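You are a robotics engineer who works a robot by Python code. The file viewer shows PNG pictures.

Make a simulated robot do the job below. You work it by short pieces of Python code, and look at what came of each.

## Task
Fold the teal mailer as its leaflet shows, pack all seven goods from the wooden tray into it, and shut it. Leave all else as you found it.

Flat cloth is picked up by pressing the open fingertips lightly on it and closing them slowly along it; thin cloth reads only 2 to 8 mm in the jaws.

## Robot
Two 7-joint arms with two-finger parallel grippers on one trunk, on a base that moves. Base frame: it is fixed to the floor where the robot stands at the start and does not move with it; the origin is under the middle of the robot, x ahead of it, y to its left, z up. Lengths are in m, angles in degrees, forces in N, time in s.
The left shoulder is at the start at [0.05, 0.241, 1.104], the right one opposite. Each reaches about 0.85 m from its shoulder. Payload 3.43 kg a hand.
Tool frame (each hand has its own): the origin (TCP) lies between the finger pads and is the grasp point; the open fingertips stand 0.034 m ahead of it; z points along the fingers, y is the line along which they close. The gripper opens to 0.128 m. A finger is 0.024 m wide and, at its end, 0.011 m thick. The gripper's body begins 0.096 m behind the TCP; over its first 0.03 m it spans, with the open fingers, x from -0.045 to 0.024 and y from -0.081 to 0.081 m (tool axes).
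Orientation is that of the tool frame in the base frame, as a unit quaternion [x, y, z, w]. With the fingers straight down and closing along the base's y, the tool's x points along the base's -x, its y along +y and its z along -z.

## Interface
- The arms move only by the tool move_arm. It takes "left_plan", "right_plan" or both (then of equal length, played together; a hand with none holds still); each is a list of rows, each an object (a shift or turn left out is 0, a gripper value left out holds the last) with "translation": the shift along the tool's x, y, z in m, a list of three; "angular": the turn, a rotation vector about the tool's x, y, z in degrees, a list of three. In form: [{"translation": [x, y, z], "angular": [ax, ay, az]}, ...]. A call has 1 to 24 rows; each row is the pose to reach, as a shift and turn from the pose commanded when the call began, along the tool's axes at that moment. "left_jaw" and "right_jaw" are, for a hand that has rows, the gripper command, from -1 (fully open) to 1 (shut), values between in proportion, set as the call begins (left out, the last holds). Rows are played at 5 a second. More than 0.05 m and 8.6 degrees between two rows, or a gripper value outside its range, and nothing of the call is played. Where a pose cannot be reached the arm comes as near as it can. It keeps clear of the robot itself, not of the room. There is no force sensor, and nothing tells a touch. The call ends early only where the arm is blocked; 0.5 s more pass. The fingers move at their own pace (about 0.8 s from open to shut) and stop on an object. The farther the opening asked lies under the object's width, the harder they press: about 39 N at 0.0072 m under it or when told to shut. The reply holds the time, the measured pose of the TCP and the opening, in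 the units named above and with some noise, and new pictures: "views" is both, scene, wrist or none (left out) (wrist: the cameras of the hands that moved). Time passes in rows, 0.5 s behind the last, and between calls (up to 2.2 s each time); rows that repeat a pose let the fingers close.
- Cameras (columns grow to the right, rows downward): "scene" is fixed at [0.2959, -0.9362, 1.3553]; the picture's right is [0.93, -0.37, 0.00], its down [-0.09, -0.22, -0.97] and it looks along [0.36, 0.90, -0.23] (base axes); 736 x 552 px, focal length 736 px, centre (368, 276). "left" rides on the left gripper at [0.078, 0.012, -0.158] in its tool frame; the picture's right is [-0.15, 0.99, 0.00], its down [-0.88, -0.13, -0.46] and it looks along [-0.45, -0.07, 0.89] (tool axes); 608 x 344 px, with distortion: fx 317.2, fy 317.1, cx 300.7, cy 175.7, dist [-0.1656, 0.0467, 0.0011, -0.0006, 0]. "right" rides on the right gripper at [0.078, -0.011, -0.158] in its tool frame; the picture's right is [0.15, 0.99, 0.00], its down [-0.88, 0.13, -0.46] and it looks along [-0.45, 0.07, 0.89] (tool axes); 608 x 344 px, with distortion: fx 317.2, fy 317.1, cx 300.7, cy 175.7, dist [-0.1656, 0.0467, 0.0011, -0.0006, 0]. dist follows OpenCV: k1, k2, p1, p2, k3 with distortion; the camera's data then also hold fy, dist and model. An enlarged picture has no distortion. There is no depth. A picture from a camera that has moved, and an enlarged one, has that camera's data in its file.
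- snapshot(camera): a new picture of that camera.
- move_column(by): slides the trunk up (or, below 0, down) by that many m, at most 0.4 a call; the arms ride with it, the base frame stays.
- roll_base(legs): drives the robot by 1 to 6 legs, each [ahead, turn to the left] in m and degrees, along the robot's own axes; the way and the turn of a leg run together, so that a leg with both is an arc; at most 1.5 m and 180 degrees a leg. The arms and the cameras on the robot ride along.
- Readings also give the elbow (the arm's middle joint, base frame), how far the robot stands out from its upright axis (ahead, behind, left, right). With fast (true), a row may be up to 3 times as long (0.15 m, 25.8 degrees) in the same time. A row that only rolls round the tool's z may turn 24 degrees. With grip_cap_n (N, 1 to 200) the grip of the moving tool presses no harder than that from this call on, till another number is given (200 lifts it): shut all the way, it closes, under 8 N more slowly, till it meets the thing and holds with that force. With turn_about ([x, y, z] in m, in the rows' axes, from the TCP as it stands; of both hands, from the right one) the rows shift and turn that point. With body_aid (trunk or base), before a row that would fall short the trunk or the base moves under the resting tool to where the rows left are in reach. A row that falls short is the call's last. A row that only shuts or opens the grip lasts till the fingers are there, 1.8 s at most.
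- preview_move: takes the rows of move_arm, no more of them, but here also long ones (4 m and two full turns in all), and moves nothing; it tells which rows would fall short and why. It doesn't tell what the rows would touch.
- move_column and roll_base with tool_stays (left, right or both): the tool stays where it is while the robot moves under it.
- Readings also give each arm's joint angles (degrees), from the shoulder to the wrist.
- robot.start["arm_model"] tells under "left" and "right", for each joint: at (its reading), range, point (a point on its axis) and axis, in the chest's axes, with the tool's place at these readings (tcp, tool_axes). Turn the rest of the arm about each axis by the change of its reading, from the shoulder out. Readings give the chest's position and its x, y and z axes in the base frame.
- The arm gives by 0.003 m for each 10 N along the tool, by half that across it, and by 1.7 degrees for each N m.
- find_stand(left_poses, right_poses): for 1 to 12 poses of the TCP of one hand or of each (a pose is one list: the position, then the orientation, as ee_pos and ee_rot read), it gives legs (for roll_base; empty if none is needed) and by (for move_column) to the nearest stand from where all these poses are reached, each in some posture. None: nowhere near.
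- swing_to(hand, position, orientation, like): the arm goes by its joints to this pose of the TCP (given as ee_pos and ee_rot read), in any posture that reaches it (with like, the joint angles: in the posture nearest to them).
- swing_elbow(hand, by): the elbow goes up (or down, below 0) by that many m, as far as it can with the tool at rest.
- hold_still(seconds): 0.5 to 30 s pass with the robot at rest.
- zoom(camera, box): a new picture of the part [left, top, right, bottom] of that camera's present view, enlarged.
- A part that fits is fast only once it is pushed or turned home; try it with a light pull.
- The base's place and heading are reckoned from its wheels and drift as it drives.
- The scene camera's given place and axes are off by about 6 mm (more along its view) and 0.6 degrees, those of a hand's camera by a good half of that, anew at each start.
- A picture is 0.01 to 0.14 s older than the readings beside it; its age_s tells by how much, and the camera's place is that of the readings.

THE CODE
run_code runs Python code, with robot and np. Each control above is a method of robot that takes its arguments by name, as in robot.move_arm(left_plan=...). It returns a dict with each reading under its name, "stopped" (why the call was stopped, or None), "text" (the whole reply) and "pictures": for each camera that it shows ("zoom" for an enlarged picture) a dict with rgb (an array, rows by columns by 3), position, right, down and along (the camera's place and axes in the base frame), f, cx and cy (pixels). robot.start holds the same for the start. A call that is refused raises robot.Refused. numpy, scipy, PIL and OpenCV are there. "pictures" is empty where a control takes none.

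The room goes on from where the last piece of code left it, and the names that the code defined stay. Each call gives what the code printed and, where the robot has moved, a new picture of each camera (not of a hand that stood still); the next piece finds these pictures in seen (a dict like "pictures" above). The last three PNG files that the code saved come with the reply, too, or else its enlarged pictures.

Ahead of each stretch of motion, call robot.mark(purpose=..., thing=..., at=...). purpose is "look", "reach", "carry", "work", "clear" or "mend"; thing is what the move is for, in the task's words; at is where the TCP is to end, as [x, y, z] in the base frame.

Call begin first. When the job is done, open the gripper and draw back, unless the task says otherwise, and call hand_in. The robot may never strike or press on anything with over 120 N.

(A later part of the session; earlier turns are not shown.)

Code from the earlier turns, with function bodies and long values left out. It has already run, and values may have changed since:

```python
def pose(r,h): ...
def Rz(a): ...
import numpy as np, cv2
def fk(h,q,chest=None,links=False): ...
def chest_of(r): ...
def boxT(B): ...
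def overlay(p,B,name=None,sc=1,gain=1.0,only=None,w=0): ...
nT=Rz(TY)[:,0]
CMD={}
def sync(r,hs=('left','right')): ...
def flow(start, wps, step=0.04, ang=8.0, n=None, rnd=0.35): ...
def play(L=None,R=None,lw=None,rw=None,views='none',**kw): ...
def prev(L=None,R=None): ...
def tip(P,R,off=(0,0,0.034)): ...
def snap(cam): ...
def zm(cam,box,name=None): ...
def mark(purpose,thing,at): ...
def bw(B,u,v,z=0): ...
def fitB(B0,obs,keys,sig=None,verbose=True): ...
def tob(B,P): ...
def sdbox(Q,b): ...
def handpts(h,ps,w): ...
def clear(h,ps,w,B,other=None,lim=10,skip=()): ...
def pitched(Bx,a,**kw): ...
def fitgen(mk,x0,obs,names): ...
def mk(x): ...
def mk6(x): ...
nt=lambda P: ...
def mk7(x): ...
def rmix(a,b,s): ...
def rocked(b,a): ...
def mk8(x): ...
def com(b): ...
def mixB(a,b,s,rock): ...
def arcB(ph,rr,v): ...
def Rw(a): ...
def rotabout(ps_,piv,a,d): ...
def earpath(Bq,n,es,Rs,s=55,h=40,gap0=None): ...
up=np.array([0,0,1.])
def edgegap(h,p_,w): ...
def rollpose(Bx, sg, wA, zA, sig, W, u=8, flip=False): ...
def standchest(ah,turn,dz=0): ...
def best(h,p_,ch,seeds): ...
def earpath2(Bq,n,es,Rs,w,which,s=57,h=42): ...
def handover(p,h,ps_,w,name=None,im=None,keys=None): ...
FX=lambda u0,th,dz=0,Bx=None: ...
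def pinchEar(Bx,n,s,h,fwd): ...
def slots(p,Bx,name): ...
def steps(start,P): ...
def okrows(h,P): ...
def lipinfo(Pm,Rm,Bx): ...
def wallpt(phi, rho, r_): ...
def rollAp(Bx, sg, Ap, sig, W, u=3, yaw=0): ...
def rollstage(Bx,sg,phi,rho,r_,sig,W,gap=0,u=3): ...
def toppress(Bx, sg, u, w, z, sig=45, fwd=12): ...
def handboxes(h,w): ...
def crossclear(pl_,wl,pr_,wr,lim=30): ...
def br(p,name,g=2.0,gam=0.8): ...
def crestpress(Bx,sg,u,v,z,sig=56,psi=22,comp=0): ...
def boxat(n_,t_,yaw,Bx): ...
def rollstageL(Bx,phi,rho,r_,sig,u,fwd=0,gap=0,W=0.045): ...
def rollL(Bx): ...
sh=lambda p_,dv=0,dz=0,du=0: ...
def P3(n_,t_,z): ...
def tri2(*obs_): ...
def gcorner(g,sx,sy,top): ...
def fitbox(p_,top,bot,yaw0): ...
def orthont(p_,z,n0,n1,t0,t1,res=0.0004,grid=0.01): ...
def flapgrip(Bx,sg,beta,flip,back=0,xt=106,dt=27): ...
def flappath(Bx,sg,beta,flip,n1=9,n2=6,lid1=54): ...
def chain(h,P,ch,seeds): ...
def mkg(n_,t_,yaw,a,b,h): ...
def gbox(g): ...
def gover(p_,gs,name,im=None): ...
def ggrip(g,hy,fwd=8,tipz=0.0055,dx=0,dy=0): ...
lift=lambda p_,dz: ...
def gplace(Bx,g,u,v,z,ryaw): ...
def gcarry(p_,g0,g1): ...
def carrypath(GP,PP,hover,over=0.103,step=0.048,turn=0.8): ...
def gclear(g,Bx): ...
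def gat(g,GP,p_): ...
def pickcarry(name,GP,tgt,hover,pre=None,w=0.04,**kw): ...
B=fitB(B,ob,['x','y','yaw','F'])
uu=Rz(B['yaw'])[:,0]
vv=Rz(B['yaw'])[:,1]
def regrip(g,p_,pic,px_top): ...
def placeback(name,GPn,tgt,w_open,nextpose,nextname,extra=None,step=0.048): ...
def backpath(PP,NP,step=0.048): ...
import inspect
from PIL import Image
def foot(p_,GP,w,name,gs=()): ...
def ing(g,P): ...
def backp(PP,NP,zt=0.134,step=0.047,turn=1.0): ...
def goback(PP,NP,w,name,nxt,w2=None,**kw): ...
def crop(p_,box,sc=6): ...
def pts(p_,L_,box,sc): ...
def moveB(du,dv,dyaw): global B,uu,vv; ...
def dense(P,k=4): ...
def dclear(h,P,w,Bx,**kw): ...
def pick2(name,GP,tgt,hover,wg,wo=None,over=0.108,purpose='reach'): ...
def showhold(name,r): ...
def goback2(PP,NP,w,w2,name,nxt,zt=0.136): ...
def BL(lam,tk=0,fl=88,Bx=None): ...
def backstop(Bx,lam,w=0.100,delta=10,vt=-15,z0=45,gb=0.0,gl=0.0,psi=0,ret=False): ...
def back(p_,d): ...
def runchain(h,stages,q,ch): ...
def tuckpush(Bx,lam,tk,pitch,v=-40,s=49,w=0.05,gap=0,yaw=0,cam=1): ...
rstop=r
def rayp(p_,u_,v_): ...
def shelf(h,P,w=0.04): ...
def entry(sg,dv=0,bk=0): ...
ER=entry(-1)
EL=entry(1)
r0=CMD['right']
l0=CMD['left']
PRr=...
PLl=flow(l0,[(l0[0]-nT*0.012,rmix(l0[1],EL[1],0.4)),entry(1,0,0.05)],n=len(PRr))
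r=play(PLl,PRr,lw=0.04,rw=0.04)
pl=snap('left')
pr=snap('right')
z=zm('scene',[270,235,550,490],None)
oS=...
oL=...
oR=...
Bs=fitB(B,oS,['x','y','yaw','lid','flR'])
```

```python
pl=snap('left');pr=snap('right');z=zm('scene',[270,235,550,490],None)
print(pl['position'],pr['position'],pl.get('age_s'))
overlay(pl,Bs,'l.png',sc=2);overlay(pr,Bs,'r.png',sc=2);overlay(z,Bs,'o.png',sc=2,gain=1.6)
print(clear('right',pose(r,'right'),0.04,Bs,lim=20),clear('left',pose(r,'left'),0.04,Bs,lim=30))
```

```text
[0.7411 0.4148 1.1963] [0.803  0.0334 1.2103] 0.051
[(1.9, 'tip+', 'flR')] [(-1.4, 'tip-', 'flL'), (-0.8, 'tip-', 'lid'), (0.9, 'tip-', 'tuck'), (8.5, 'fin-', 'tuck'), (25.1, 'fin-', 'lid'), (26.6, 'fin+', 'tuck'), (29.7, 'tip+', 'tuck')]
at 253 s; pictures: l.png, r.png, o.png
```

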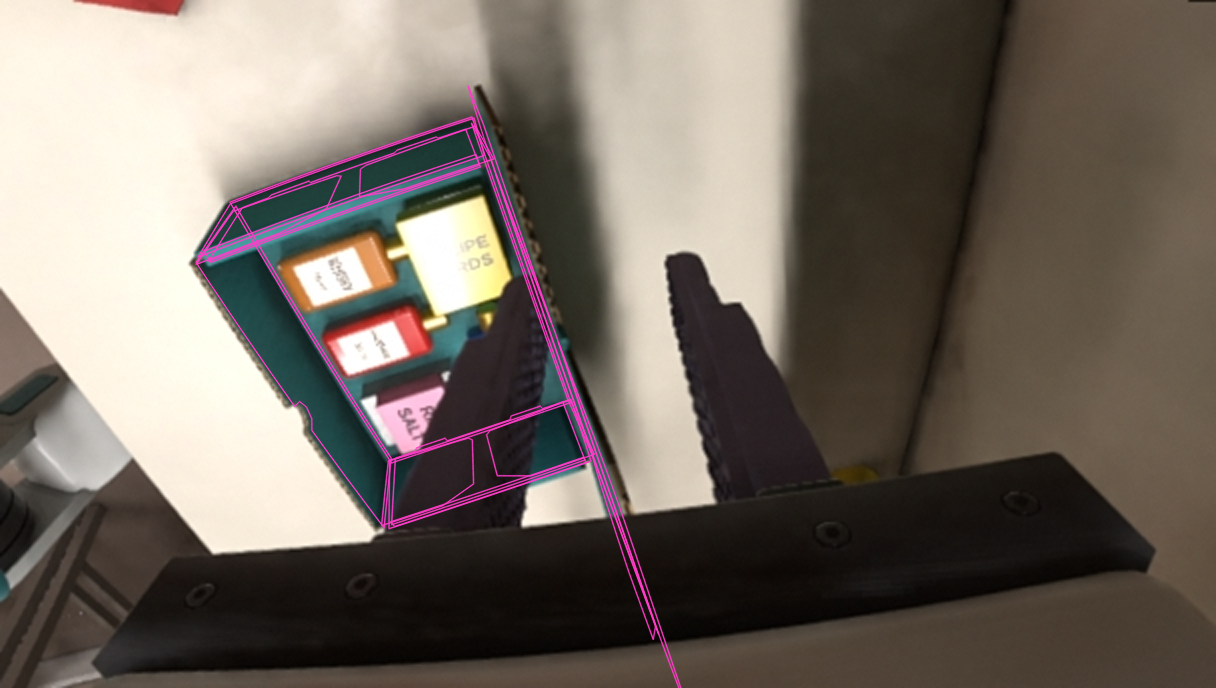

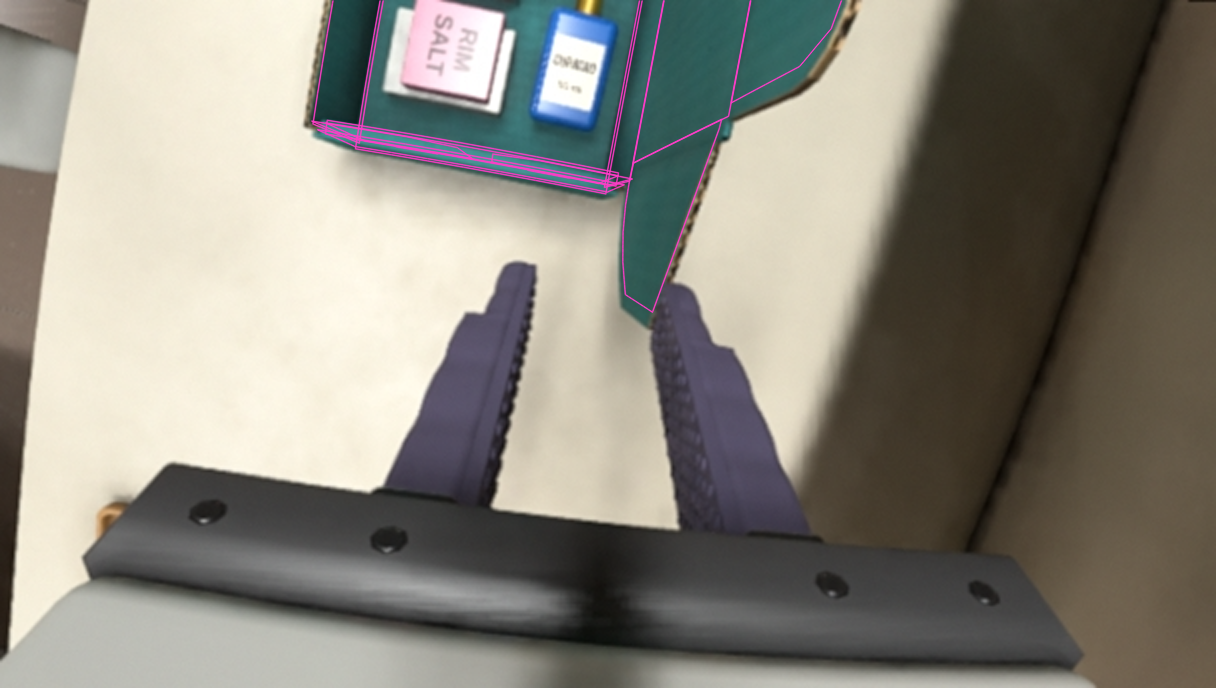

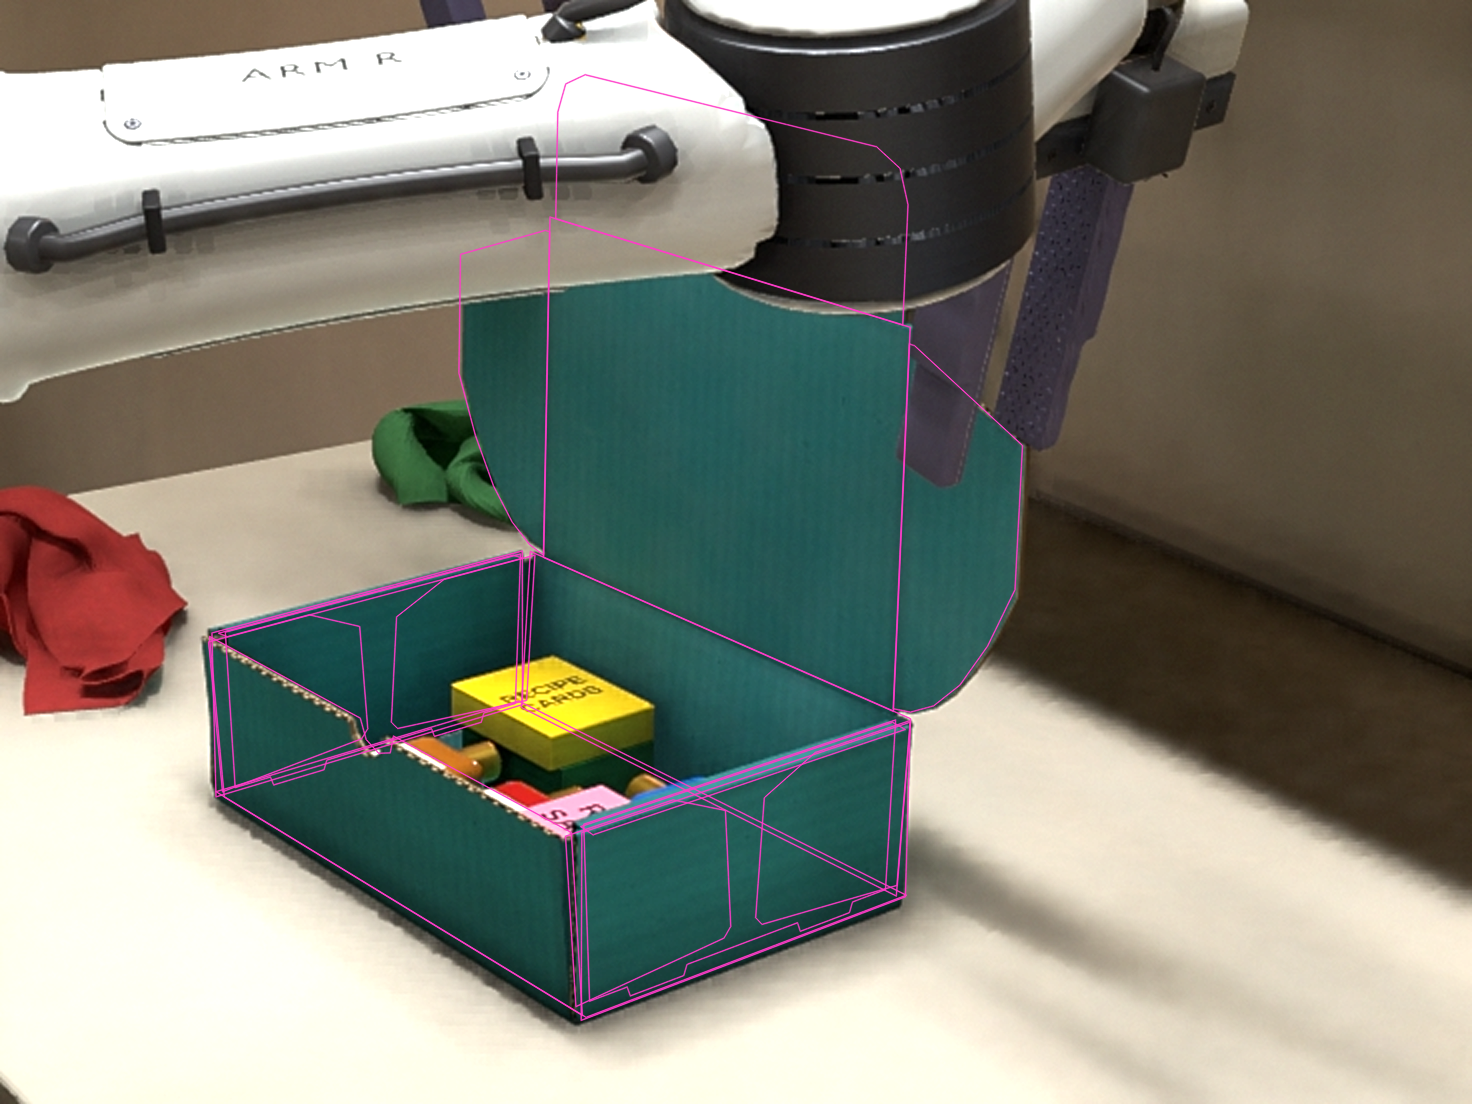

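```python
sync(r)
oS=[(z,)+o_[1:] for o_ in oS];oL=[(pl,)+o_[1:] for o_ in oL];oR=[(pr,)+o_[1:] for o_ in oR]
Bj=fitB(Bs,oS+oL+oL+oR+oR,['x','y','yaw','lid','flR'])
c0=np.array([B['x'],B['y'],0]);dd=Rz(B['yaw']).T@(np.array([Bj['x'],Bj['y'],0])-c0)*1e3;moveB(dd[0],dd[1],Bj['yaw']-B['yaw']);B=dict(B,lid=Bj['lid'])
print(B,nt(bw(B,0,0,0)))
def inflap(h,p_,Bx,w):
    n='flL' if h=='left' else 'flR';T=boxT(Bx);Rf,tf=T[n];out=[]
    for yy in (w/2,-w/2):
        for zz in (0.034,0.0):
            q=Rf.T@(p_[0]+p_[1]@np.array([0,yy,zz])-tf)*1e3;out.append([round(q[0]-151.2),round(abs(q[1])-109.5),round(q[2]+1.5,1)])
    return out
for h in CMD: print(h,inflap(h,CMD[h],B,0.04),(Rz(B['yaw']).T@CMD[h][1][:,2]).round(2))
G1={h:flapgrip(BL(81,0,0),sg,12,0) for h,sg in (('left',1),('right',-1))}
for h in CMD: print(h,inflap(h,G1[h],B,0.04),tob(B,G1[h][0]).round(0),tob(B,CMD[h][0]).round(0),shelf(h,[G1[h]]))
```

```text
{'x': 725.2, 'y': 167.0, 'yaw': 16.3, 'lid': 2.5, 'flR': 2.2} res mm [0.7, -0.4, -2.1, -1.0, 1.5, 1.2, 0.0, -0.0, 1.0, 2.5, 1.1, -1.2, 1.8, 2.2, -0.6, 2.2, 0.5, 0.7, -0.2, 1.6, 5.1, 13.1, 1.0, 2.7, 0.5, 0.7, -0.2, 1.6, 5.1, 13.1, 1.0, 2.7, -1.1, -1.4, -0.4, -3.8, 0.6, -3.1, 0.3, -3.0, 3.5, -9.6, -1.1, -1.4, -0.4, -3.8, 0.6, -3.1, 0.3, -3.0, 3.5, -9.6]
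{'x': np.float64(0.7251571736513799), 'y': np.float64(0.1670482533114242), 'z': 0.8035, 'yaw': np.float64(16.279359740795478), 'F': np.float64(85.82852468464598), 'B': 86, 'lid': np.float64(2.4880622693021492), 'flR': np.float64(0.36299709260227964), 'eBR': 90, 'eFR': 90, 'oR': 90, 'iR': 95, 'eBL': 90, 'eFL': 90, 'sR': 85, 'oL': 90, 'sL': 85, 'iL': 95} [0.744 0.021 0.804]
left [[155, 8, np.float64(-38.0)], [187, 15, np.float64(-30.4)], [145, 10, np.float64(0.7)], [178, 17, np.float64(8.3)]] [ 0.2  -0.21 -0.96]
right [[128, 61, np.float64(4.4)], [160, 71, np.float64(6.8)], [124, 63, np.float64(44.1)], [157, 73, np.float64(46.5)]] [ 0.05  0.28 -0.96]
left [[107, 27, np.float64(-0.4)], [140, 34, np.float64(5.6)], [100, 27, np.float64(38.9)], [133, 34, np.float64(45.0)]] [ 62. 143. 207.] [100. 125. 253.] 82.4
right [[107, 27, np.float64(-0.6)], [140, 34, np.float64(5.4)], [100, 27, np.float64(38.7)], [133, 34, np.float64(44.8)]] [  62. -143.  207.] [  61. -181.  230.] 53.6
at 253 s; pictures: none, as the robot has not moved
```

```python
oL[2]=(pl,2,'flL',(221,174,-1.5),(479,87));oR=oR[:4]
Bj=fitB(B,oS+oL+oL+oR+oR,['x','y','yaw','lid','flR'])
def setB(Bj):
    global B
    c0=np.array([B['x'],B['y'],0]);dd=Rz(B['yaw']).T@(np.array([Bj['x'],Bj['y'],0])-c0)*1e3;moveB(dd[0],dd[1],Bj['yaw']-B['yaw']);B=dict(B,lid=Bj['lid'])
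setB(Bj)
G1={h:flapgrip(BL(81,0,0),sg,12,0) for h,sg in (('left',1),('right',-1))}
PP_={h:[(CMD[h][0]*(1-s_)+G1[h][0]*s_+(uu*(-0.004 if h=='left' else 0.002) if s_<1 else 0),rmix(CMD[h][1],G1[h][1],s_)) for s_ in (1/3,2/3,1)] for h in CMD}
for h in CMD: print(h,[inflap(h,p_,B,0.04)[::2] for p_ in PP_[h]],shelf(h,PP_[h]),okrows(h,PP_[h]))
if 'every row' in prev(PP_['left'],PP_['right']):
    mark('reach','side flaps of the lid',G1['right'][0]);r=play(PP_['left'],PP_['right'])
    pl=snap('left');pr=snap('right');z=zm('scene',[270,235,550,490],None)
    overlay(pl,B,'l.png',sc=2);overlay(pr,B,'r.png',sc=2);overlay(z,B,'o.png',sc=2,gain=1.6)
```

```text
{'x': 725.4, 'y': 166.8, 'yaw': 16.1, 'lid': 2.2, 'flR': 2.3} res mm [1.2, -0.5, -2.2, -1.0, 2.0, 1.1, -0.1, 0.1, 1.8, 2.5, 1.5, -1.0, 2.5, 2.2, -0.3, 2.4, 1.0, 0.6, 0.0, 1.6, 0.3, 0.9, 1.6, 2.6, 1.0, 0.6, 0.0, 1.6, 0.3, 0.9, 1.6, 2.6, -1.3, -1.4, -0.0, -3.1, 0.6, -2.6, -0.1, -2.5, -1.3, -1.4, -0.0, -3.1, 0.6, -2.6, -0.1, -2.5]
left [[[139, 15, np.float64(-20.5)], [130, 16, np.float64(18.4)]], [[123, 21, np.float64(-8.2)], [115, 21, np.float64(30.9)]], [[107, 27, np.float64(0.1)], [100, 27, np.float64(39.4)]]] 59.6 True
right [[[121, 49, np.float64(1.0)], [116, 51, np.float64(40.6)]], [[114, 38, np.float64(-0.6)], [108, 39, np.float64(38.9)]], [[107, 27, np.float64(-0.1)], [100, 27, np.float64(39.2)]]] 37.1 True
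every row is in reach
left pos [0.7439 0.3214 1.0121] err mm [-1.7 -0.5  1.1] deg [-0.2 -0.4  0.3] w 0.0405 q [82.9, 38.8, -65.7, 89.2, 84.0, -94.2, -37.5]
right pos [0.8294 0.0448 1.0308] err mm [ 4.3 -1.6 19.8] deg [ 1.4 -2.4 -0.6] w 0.0416 q [97.6, 29.5, -84.9, 78.0, -84.4, 82.9, -46.4]
t 254.0 stopped None chest [0.2411, 0.0437, 1.1611]
at 254 s; pictures: scene, right, left, l.png, r.png, o.png
```

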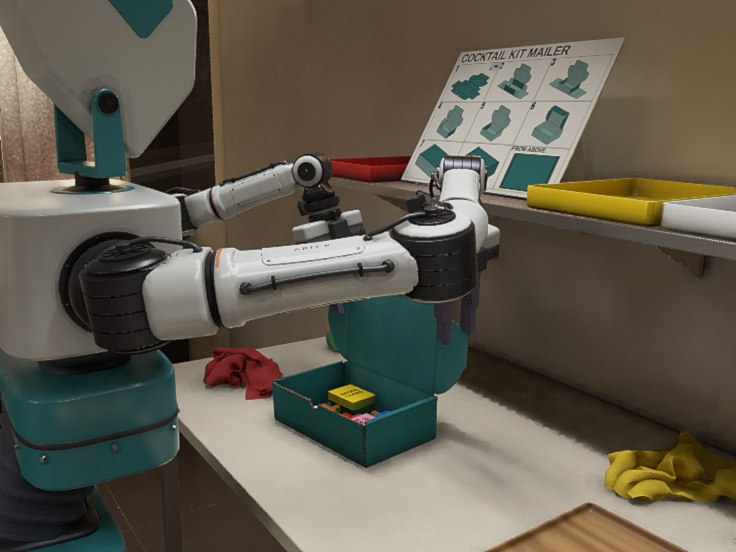

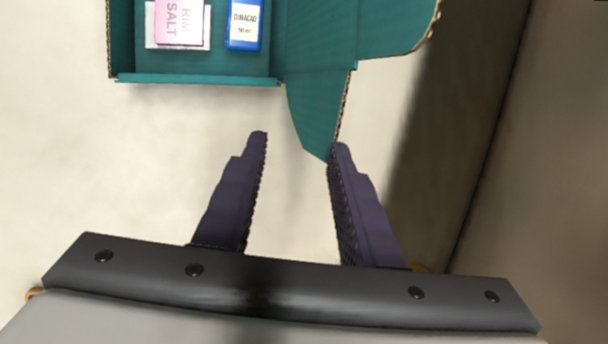

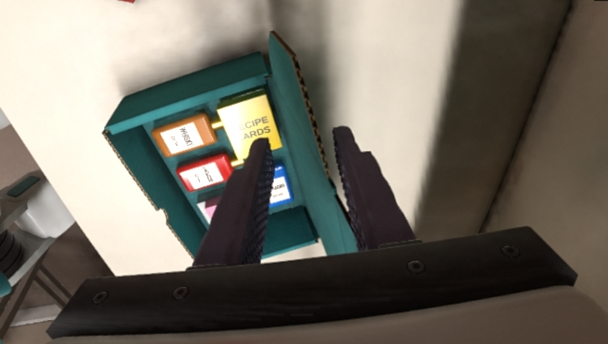

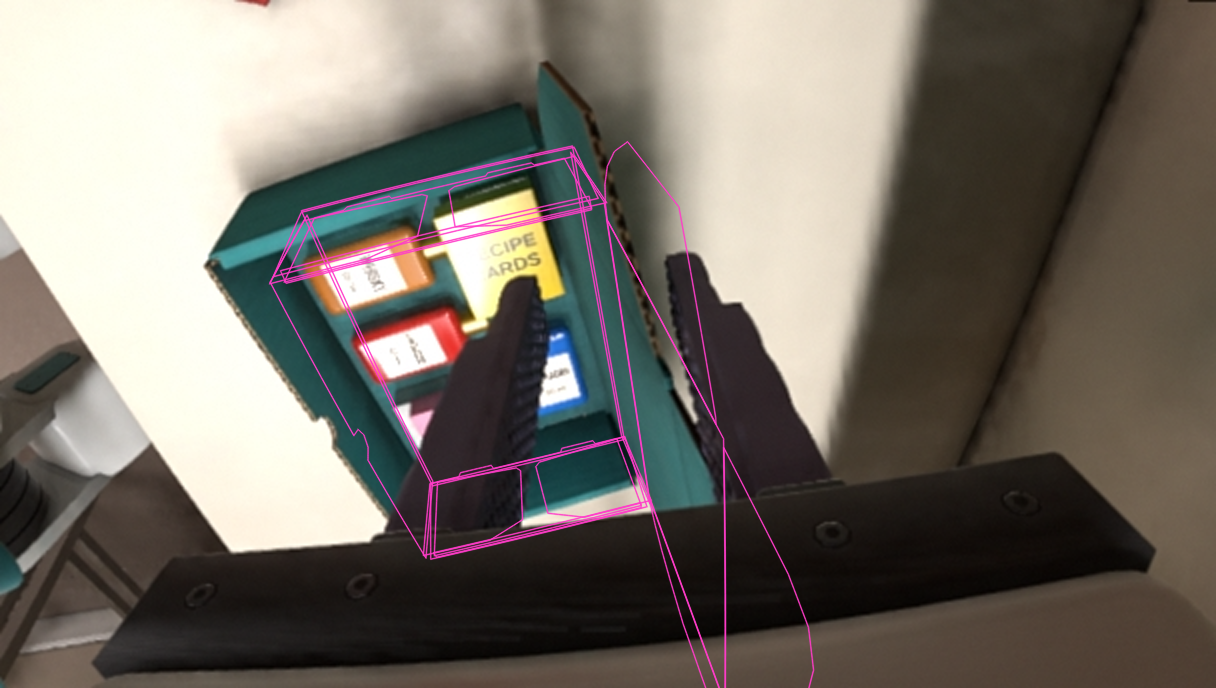

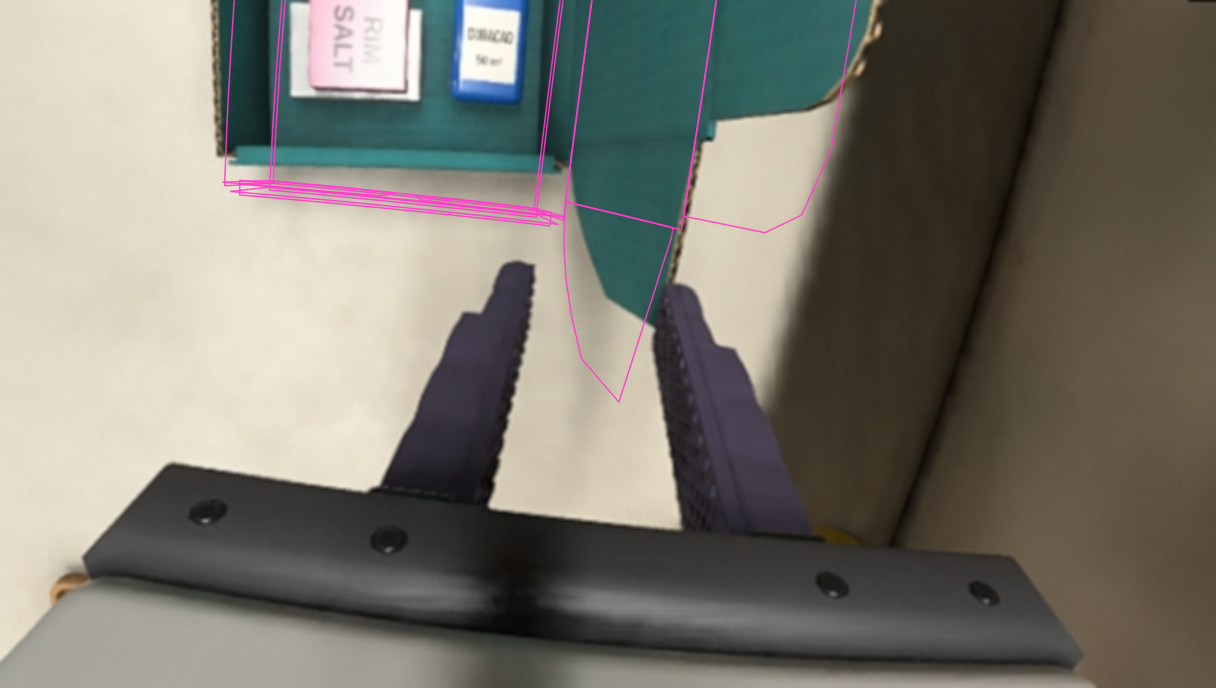

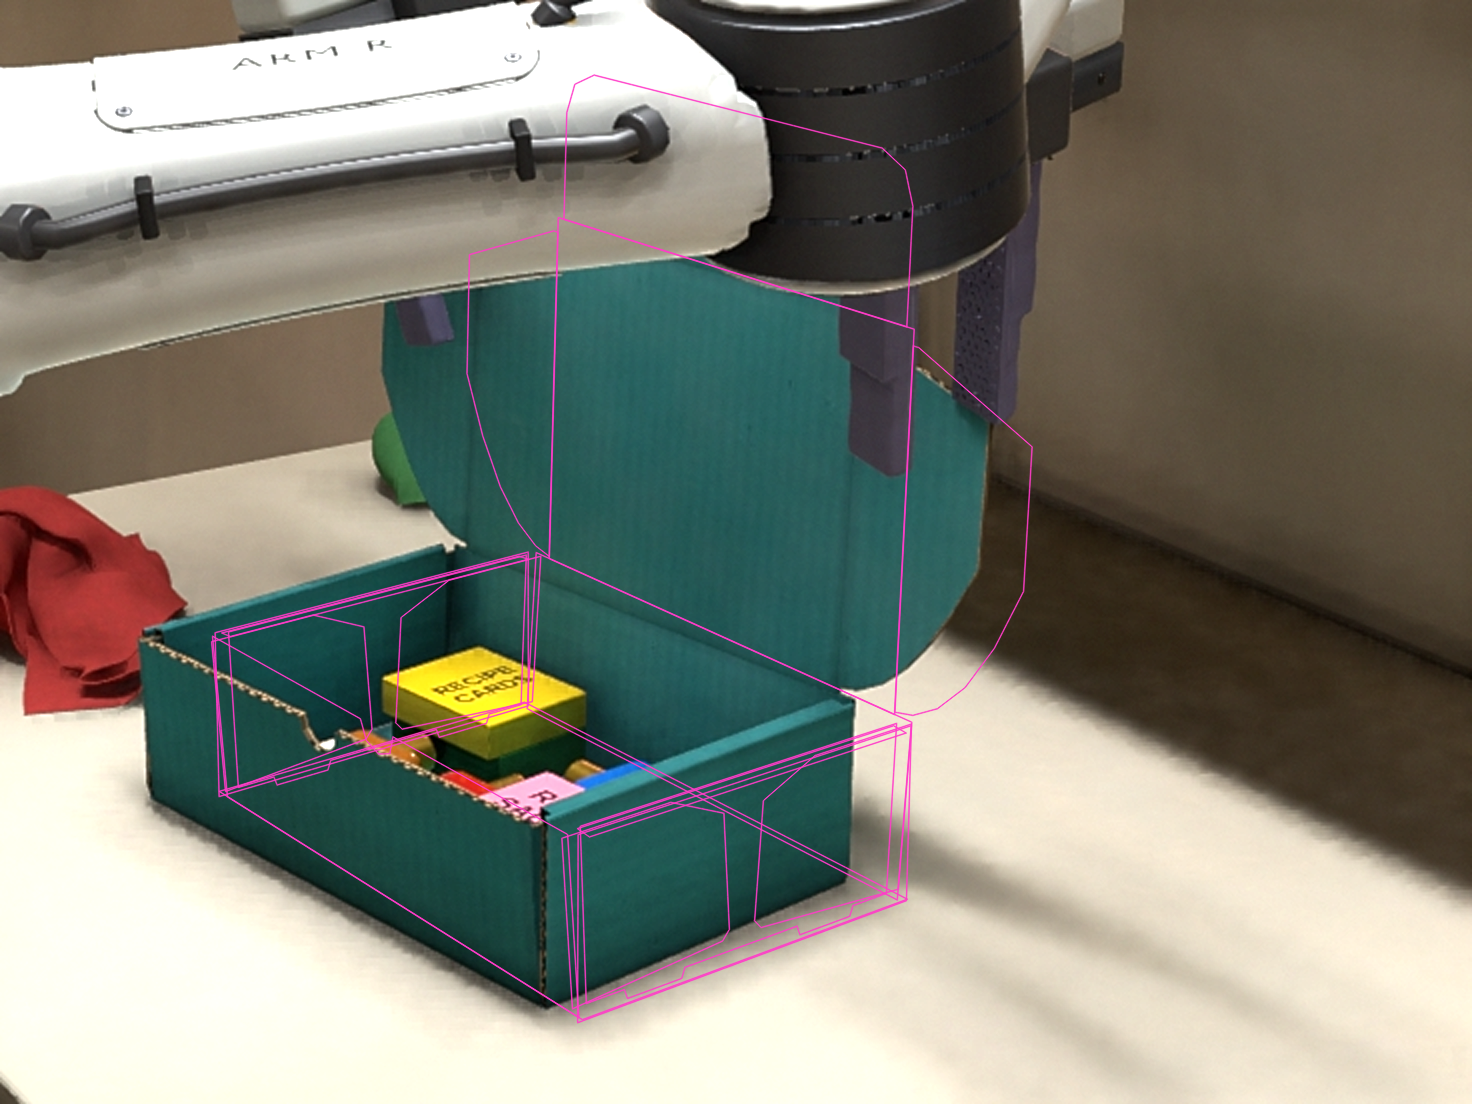

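```python
p0=CMD['right'];m_=pose(r,'right')
tgt_=(p0[0]+up*0.042+uu*0.008,p0[1])
P=[(p0[0]+up*0.022,p0[1]),tgt_]
print(shelf('right',P,0.05),clear('right',tgt_,0.05,B,lim=20))
mark('mend','right side flap of the lid',tgt_[0]);r=play(None,P,rw=0.052)
pl=snap('left');pr=snap('right');z=zm('scene',[260,235,540,490],None)
br(pl,'l.png',1.3);br(pr,'r.png',1.3)
Image.fromarray(pl['rgb']).resize((1216,688),Image.LANCZOS).save('l.png');Image.fromarray(pr['rgb']).resize((1216,688),Image.LANCZOS).save('r.png')
Image.fromarray(np.clip(z['rgb']*1.5,0,255).astype(np.uint8)).resize((1472,1104),Image.LANCZOS).save('o.png')
print(r['text'][r['text'].find('trunk'):][:400])
```

```text
39.9 [(13.9, 'tip+', 'flR'), (17.3, 'tip+', 'lid')]
left pos [0.7478 0.3205 1.0093] err mm [ 2.2 -1.4 -1.7] deg [-0.2 -0.1  0.2] w 0.0404 q [83.1, 38.5, -65.8, 89.0, 84.0, -94.5, -37.6]
right pos [0.832  0.051  1.0425] err mm [ -0.8   2.4 -10.5] deg [-1.   1.   0.4] w 0.0516 q [99.3, 25.0, -84.6, 70.3, -81.4, 88.3, -49.8]
t 255.2 stopped None chest [0.2433, 0.044, 1.1604]
trunk travel left (down, up): [-0.332, 0.069]
robot x, y, heading: [0.2439, 0.0447, 11.2]
stands out: [0.636, 0.28, 0.492, 0.42]
chest position: [0.2433, 0.044, 1.1604]
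chest axes: [[0.9812, 0.1932, 0.0], [-0.1932, 0.9812, 0.0], [0.0, 0.0, 1.0]]
at 255 s; pictures: scene, right, l.png, r.png, o.png
```

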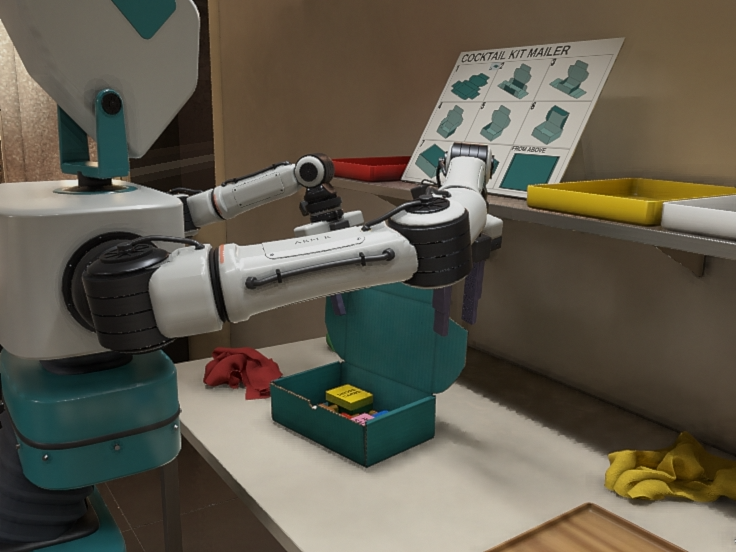

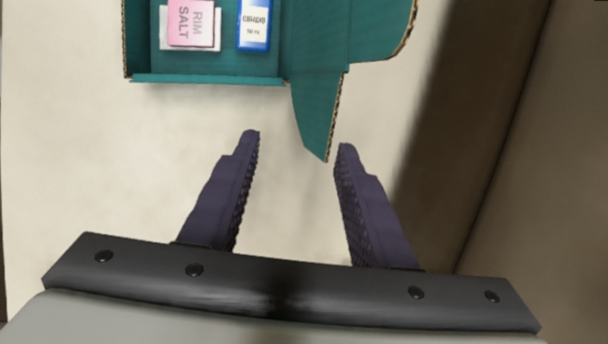

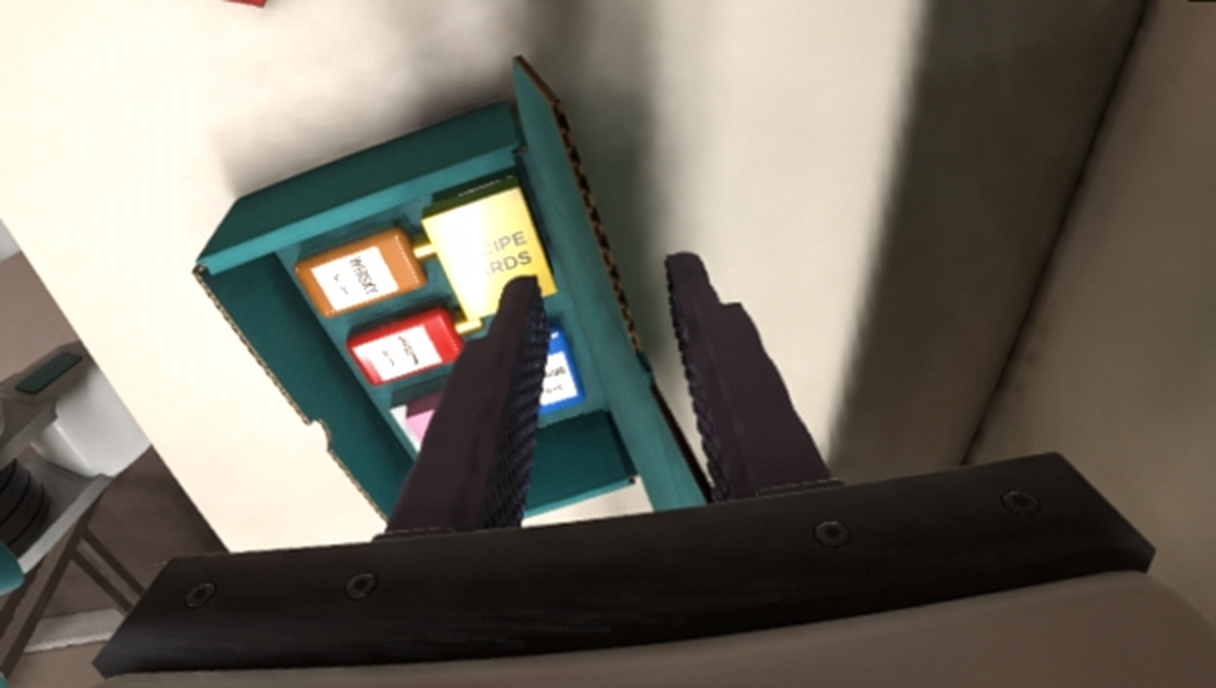

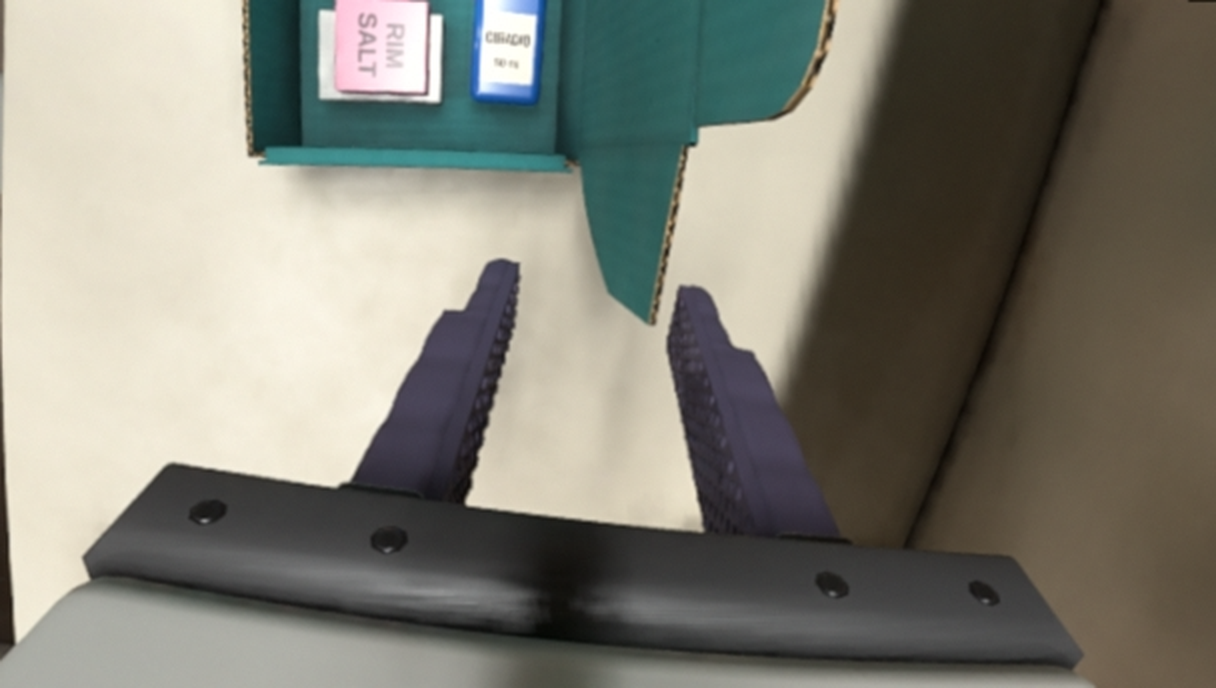

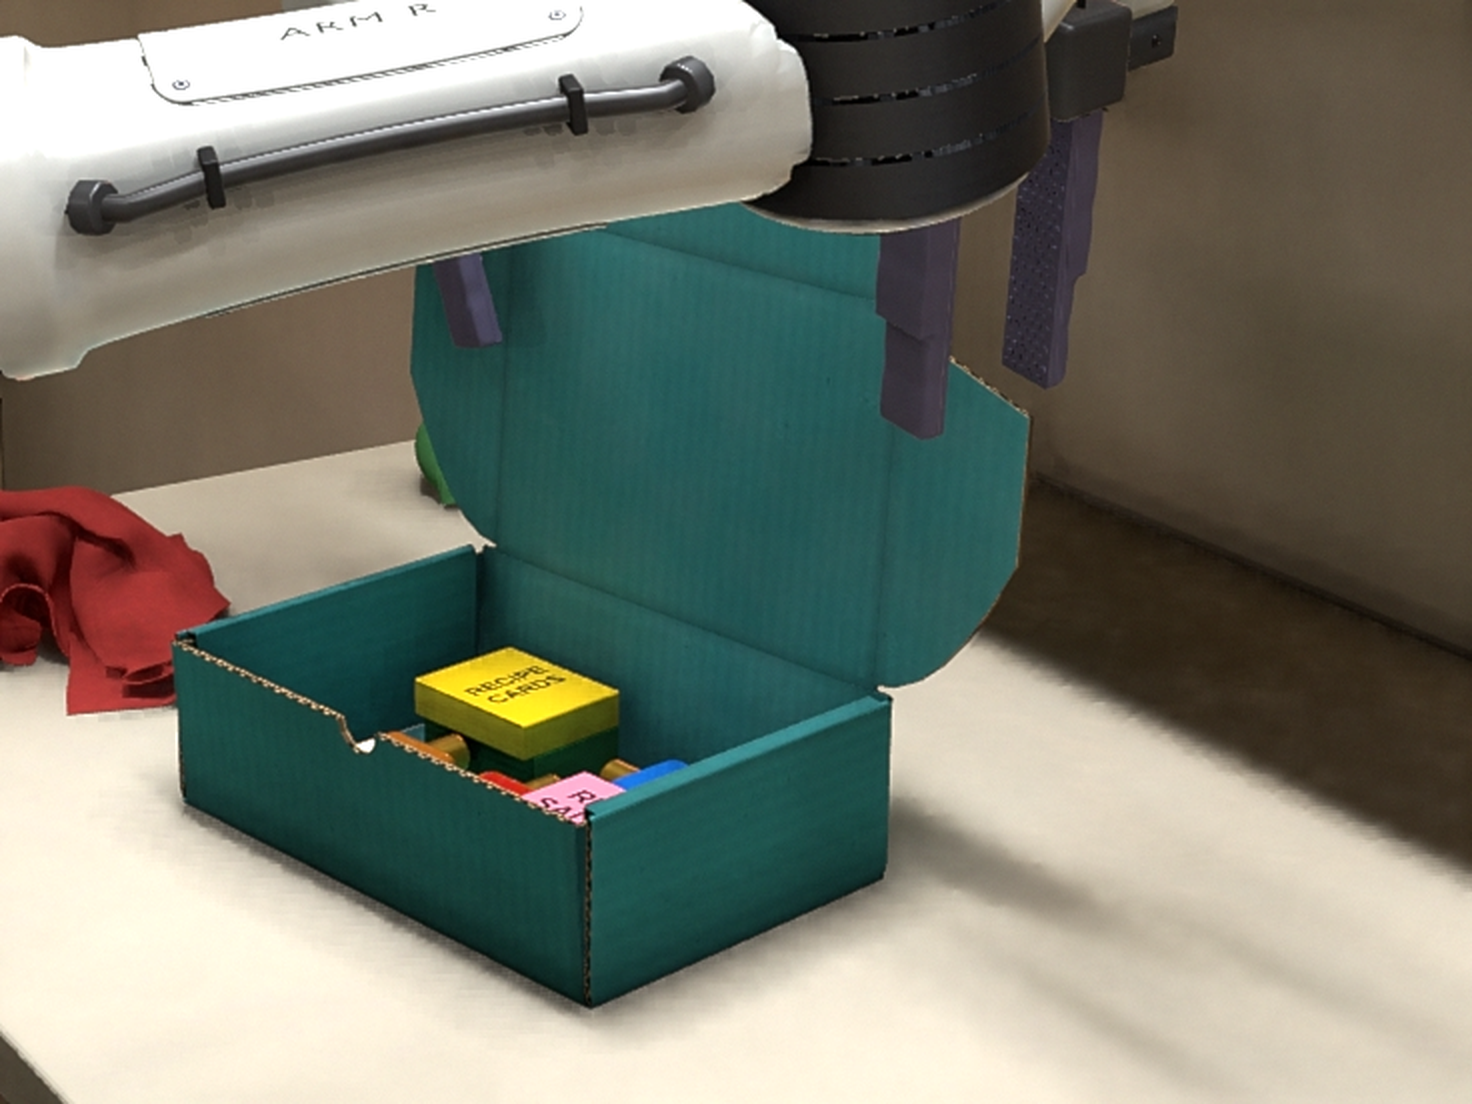

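```python
sync(r)
oS=[(z,2,'F',(-152,119.5,-1.5),(177,643)),(z,2,'F',(-152,-119.5,-1.5),(586,825)),(z,2,'F',(-79.5,119.5,-3),(185,800)),(z,2,'F',(-79.5,-119.5,-3),(588,1003)),(z,2,'flR',(276,-174,0),(1028,415)),(z,2,'flR',(221,-174,0),(1018,562)),(z,2,'flL',(221,174,0),(412,378)),(z,2,'lid',(152,110,0),(495,547)),(z,2,'lid',(152,-110,0),(880,686))]
oL=[(pl,2,'F',(-152,119.5,-1.5),(198,270)),(pl,2,'F',(-152,11,-1.5),(311,422)),(pl,2,'flL',(221,174,-1.5),(517,58)),(pl,2,'flL',(276,174,-1.5),(556,106)),(pl,2,'lid',(305.5,110,-1.5),(651,381)),(pl,2,'F',(-79.5,122,-3),(239,197))]
oR=[(pr,2,'F',(-152,-119.5,-1.5),(250,155)),(pr,2,'lid',(305.5,-110,-1.5),(694,142)),(pr,2,'flR',(276,-174,-1.5),(653,324)),(pr,2,'flR',(221,-174,0),(608,290)),(pr,2,'lid',(152,-110,0),(581,163))]
Bs=fitB(B,oS,['x','y','yaw','lid']);Bl=fitB(Bs,oL,['x','y','yaw','lid']);Br=fitB(Bs,oR,['x','y','yaw','lid'])
Bj=fitB(Bs,oS+oL+oR,['x','y','yaw','lid','flR','flL'])
overlay(pl,Bj,'l.png',sc=2);overlay(pr,Bj,'r.png',sc=2)
for h in CMD: print(h,inflap(h,CMD[h],Bj,0.04 if h=='left' else 0.052),clear(h,CMD[h],0.04 if h=='left' else 0.052,Bj,lim=15))
print(nt(bw(Bj,0,0,0)))
```

```text
{'x': 705.2, 'y': 185.1, 'yaw': 22.9, 'lid': -0.9} res mm [0.1, 0.0, -0.9, -1.2, 1.9, 2.3, 1.1, 0.5, 0.4, 0.9, -0.5, -0.9, -0.8, -4.0, 0.9, 1.8, -2.3, 0.9]
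{'x': 704.0, 'y': 186.7, 'yaw': 21.5, 'lid': -0.0} res mm [-0.9, -0.7, -0.5, 0.7, 1.3, 1.0, -0.2, -0.1, -1.3, -2.4, 1.2, 0.9]
{'x': 708.8, 'y': 184.6, 'yaw': 21.4, 'lid': -0.9} res mm [1.3, 1.0, 1.5, 1.4, -1.6, 1.3, -1.0, 2.9, -0.3, -6.6]
{'x': 705.4, 'y': 185.2, 'yaw': 22.1, 'lid': -0.6, 'flR': -1.4, 'flL': 0.8} res mm [1.0, -0.8, -2.7, -1.2, 2.9, 1.3, -0.7, 0.6, 1.0, 1.4, 0.2, -0.4, 1.1, -4.2, 3.0, 1.6, -2.2, 1.5, 0.5, 2.0, 1.7, 2.5, 0.4, 2.3, -0.5, 1.0, 0.1, -2.3, 2.4, 3.8, -0.3, -0.0, -0.4, -2.0, -0.7, -1.7, 0.0, -0.0, -1.7, -9.7]
left [[108, -10, np.float64(-21.4)], [140, -2, np.float64(-14.4)], [98, -6, np.float64(17.2)], [131, 2, np.float64(24.2)]] [(0.4, 'fin+', 'tuck'), (8.5, 'fin+', 'lid'), (11.2, 'fin+', 'flL'), (11.5, 'tip+', 'lid'), (13.5, 'tip+', 'flL'), (13.8, 'tip-', 'flL'), (14.6, 'tip-', 'lid')]
right [[140, 59, np.float64(-0.6)], [172, 65, np.float64(7.3)], [129, 53, np.float64(49.8)], [161, 59, np.float64(57.7)]] [(10.2, 'tip+', 'flR')]
[0.728 0.042 0.804]
at 255 s; pictures: l.png, r.png
```

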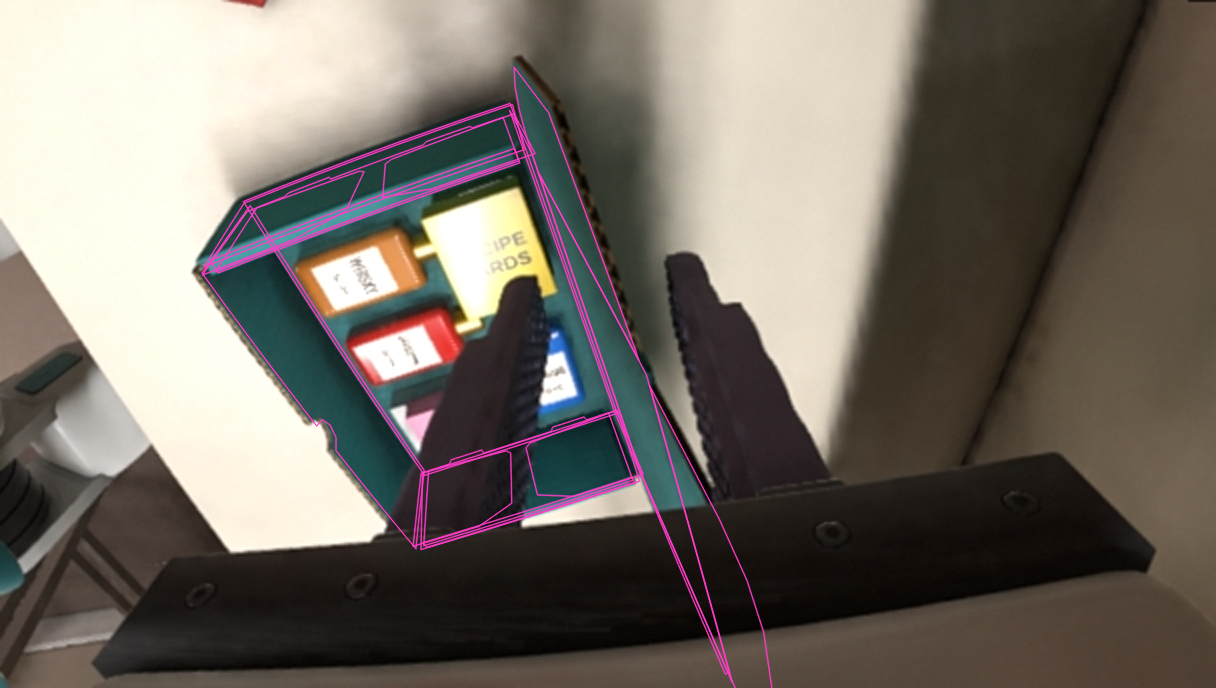

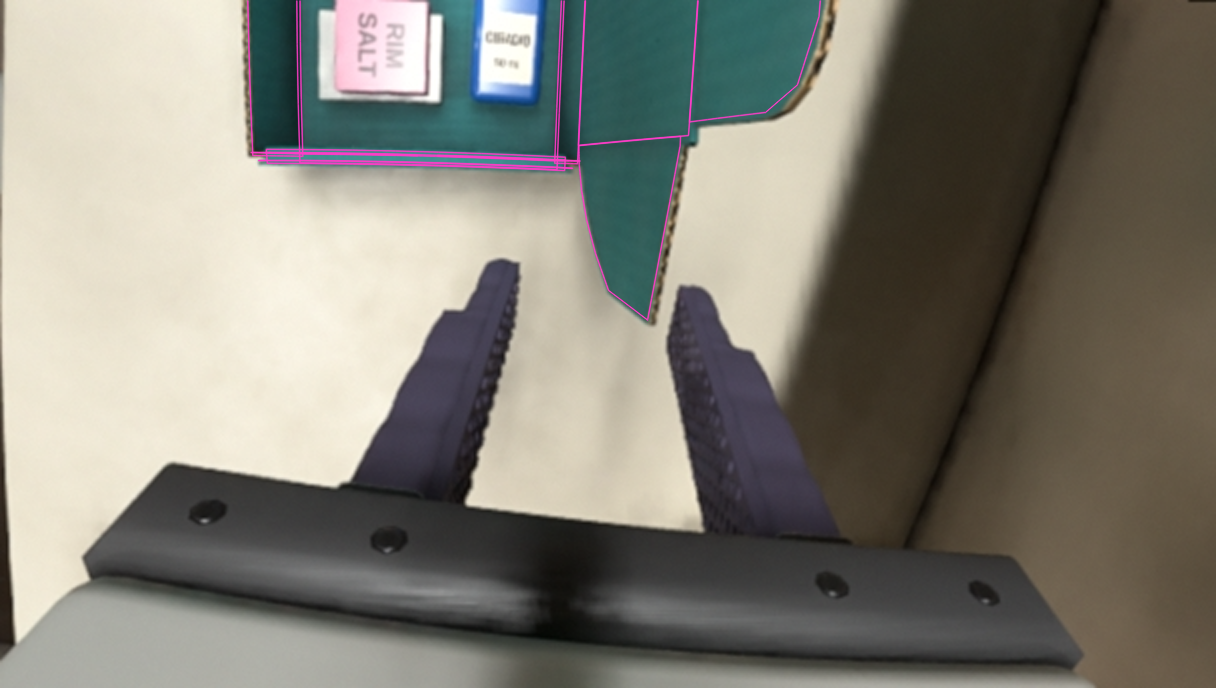

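```python
setB(Bj)
def entry(sg,bk=0,lam=80,du=0.005):
    R=flapgrip(BL(lam,0,0),sg,12,0)[1];p0=flapgrip(dict(B,flL=0,flR=0),sg,12,0);t0=p0[0]+p0[1][:,2]*0.034
    return back(tip(t0+uu*du,R),bk)
ER=entry(-1,du=0.003);EL=entry(1,du=0.005)
r0=CMD['right'];l0=CMD['left']
a=(0.5*r0[0]+0.5*entry(-1,0.04,du=0.008)[0]+uu*0.004+up*0.003,rmix(r0[1],ER[1],0.5))
PRr=[a,entry(-1,0.032,du=0.007),entry(-1,0.014,du=0.004),ER]
PLl=[(l0[0]*(1-s_)+EL[0]*s_,rmix(l0[1],EL[1],s_)) for s_ in (0.3,0.6,0.85,1)]
for h,P,w_ in (('left',PLl,0.04),('right',PRr,0.052)):
    print(h,okrows(h,P),shelf(h,P,w_),[clear(h,p_,w_,B,lim=30)[:1] for p_ in P]);print([inflap(h,p_,B,w_)[::2] for p_ in P])
prev(PLl,PRr)
```

```text
left True 82.6 [[(8.0, 'fin+', 'tuck')], [(12.2, 'fin+', 'flL')], [(12.7, 'tip-', 'flL')], [(12.5, 'tip-', 'flL')]]
[[[109, 1, np.float64(-22.4)], [99, 4, np.float64(16.3)]], [[110, 12, np.float64(-23.2)], [100, 14, np.float64(15.5)]], [[110, 21, np.float64(-23.9)], [100, 22, np.float64(14.8)]], [[111, 27, np.float64(-24.3)], [101, 27, np.float64(14.4)]]]
right True 22.2 [[(21.3, 'tip+', 'flR')], [(22.9, 'tip+', 'flR')], [(19.9, 'tip+', 'flR')], [(18.9, 'fin+', 'flR')]]
[[[148, 47, np.float64(-16.7)], [136, 45, np.float64(33.8)]], [[143, 33, np.float64(-24.4)], [130, 34, np.float64(25.9)]], [[126, 30, np.float64(-25.9)], [113, 30, np.float64(24.4)]], [[112, 27, np.float64(-28.3)], [99, 27, np.float64(22.0)]]]
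every row is in reach
at 255 s; pictures: scene
```

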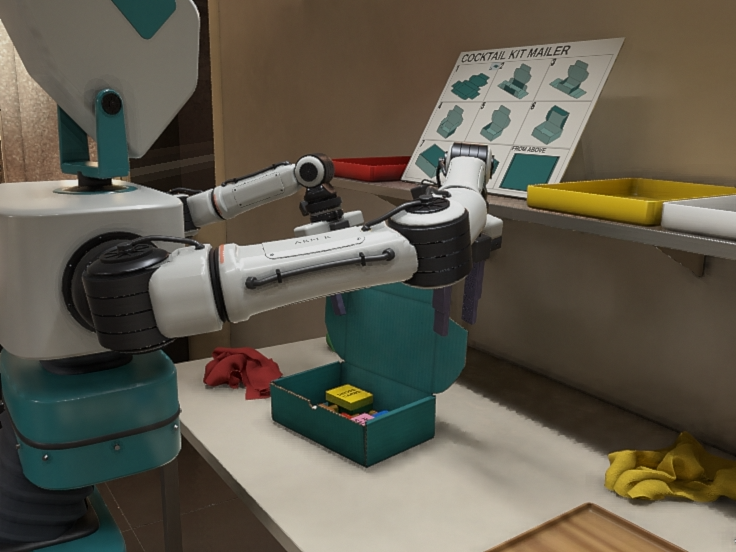

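```python
G1={h:flapgrip(BL(85,0,0),sg,12,0) for h,sg in (('left',1),('right',-1))}
a=(0.5*r0[0]+0.5*entry(-1,0.04,du=0.003)[0]+uu*0.004+up*0.003,rmix(r0[1],ER[1],0.5))
PRr=[a,entry(-1,0.032,du=0.001),entry(-1,0.012,du=-0.004,lam=82),G1['right']]
PLl=[(l0[0]*(1-s_)+EL[0]*s_,rmix(l0[1],EL[1],s_)) for s_ in (0.35,0.7)]+[entry(1,0.0,lam=82,du=-0.002),G1['left']]
for h,P,w_ in (('left',PLl,0.04),('right',PRr,0.052)):
    print(h,okrows(h,P),shelf(h,P,w_),[clear(h,p_,w_,B,lim=30)[:1] for p_ in P])
if 'every row' in prev(PLl,PRr):
    mark('mend','side flaps of the lid',G1['right'][0]);r=play(PLl,PRr)
    pl=snap('left');pr=snap('right');z=zm('scene',[260,235,540,490],None)
    overlay(pl,B,'l.png',sc=2);overlay(pr,B,'r.png',sc=2);overlay(z,B,'o.png',sc=2,gain=1.6)
```

```text
left True 82.9 [[(9.3, 'fin+', 'tuck')], [(12.8, 'fin+', 'flL')], [(9.1, 'fin+', 'flL')], [(-4.4, 'tip+', 'flL')]]
right True 26.5 [[(19.5, 'tip+', 'flR')], [(17.0, 'tip+', 'flR')], [(13.3, 'tip+', 'flR')], [(1.3, 'tip+', 'flR')]]
every row is in reach
left pos [0.7195 0.3474 1.0132] err mm [1.3 2.2 1. ] deg [ 0.1 -0.2 -0.1] w 0.0405 q [84.1, 43.7, -66.1, 92.0, 88.3, -97.1, -32.5]
right pos [0.8271 0.0817 1.0122] err mm [0.9 2.1 0. ] deg [ 0.4 -0.   0.1] w 0.0516 q [96.4, 19.5, -84.8, 64.5, -80.6, 88.0, -55.7]
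t 257.1 stopped None chest [0.2443, 0.0452, 1.1589]
at 257 s; pictures: scene, right, left, l.png, r.png, o.png
```

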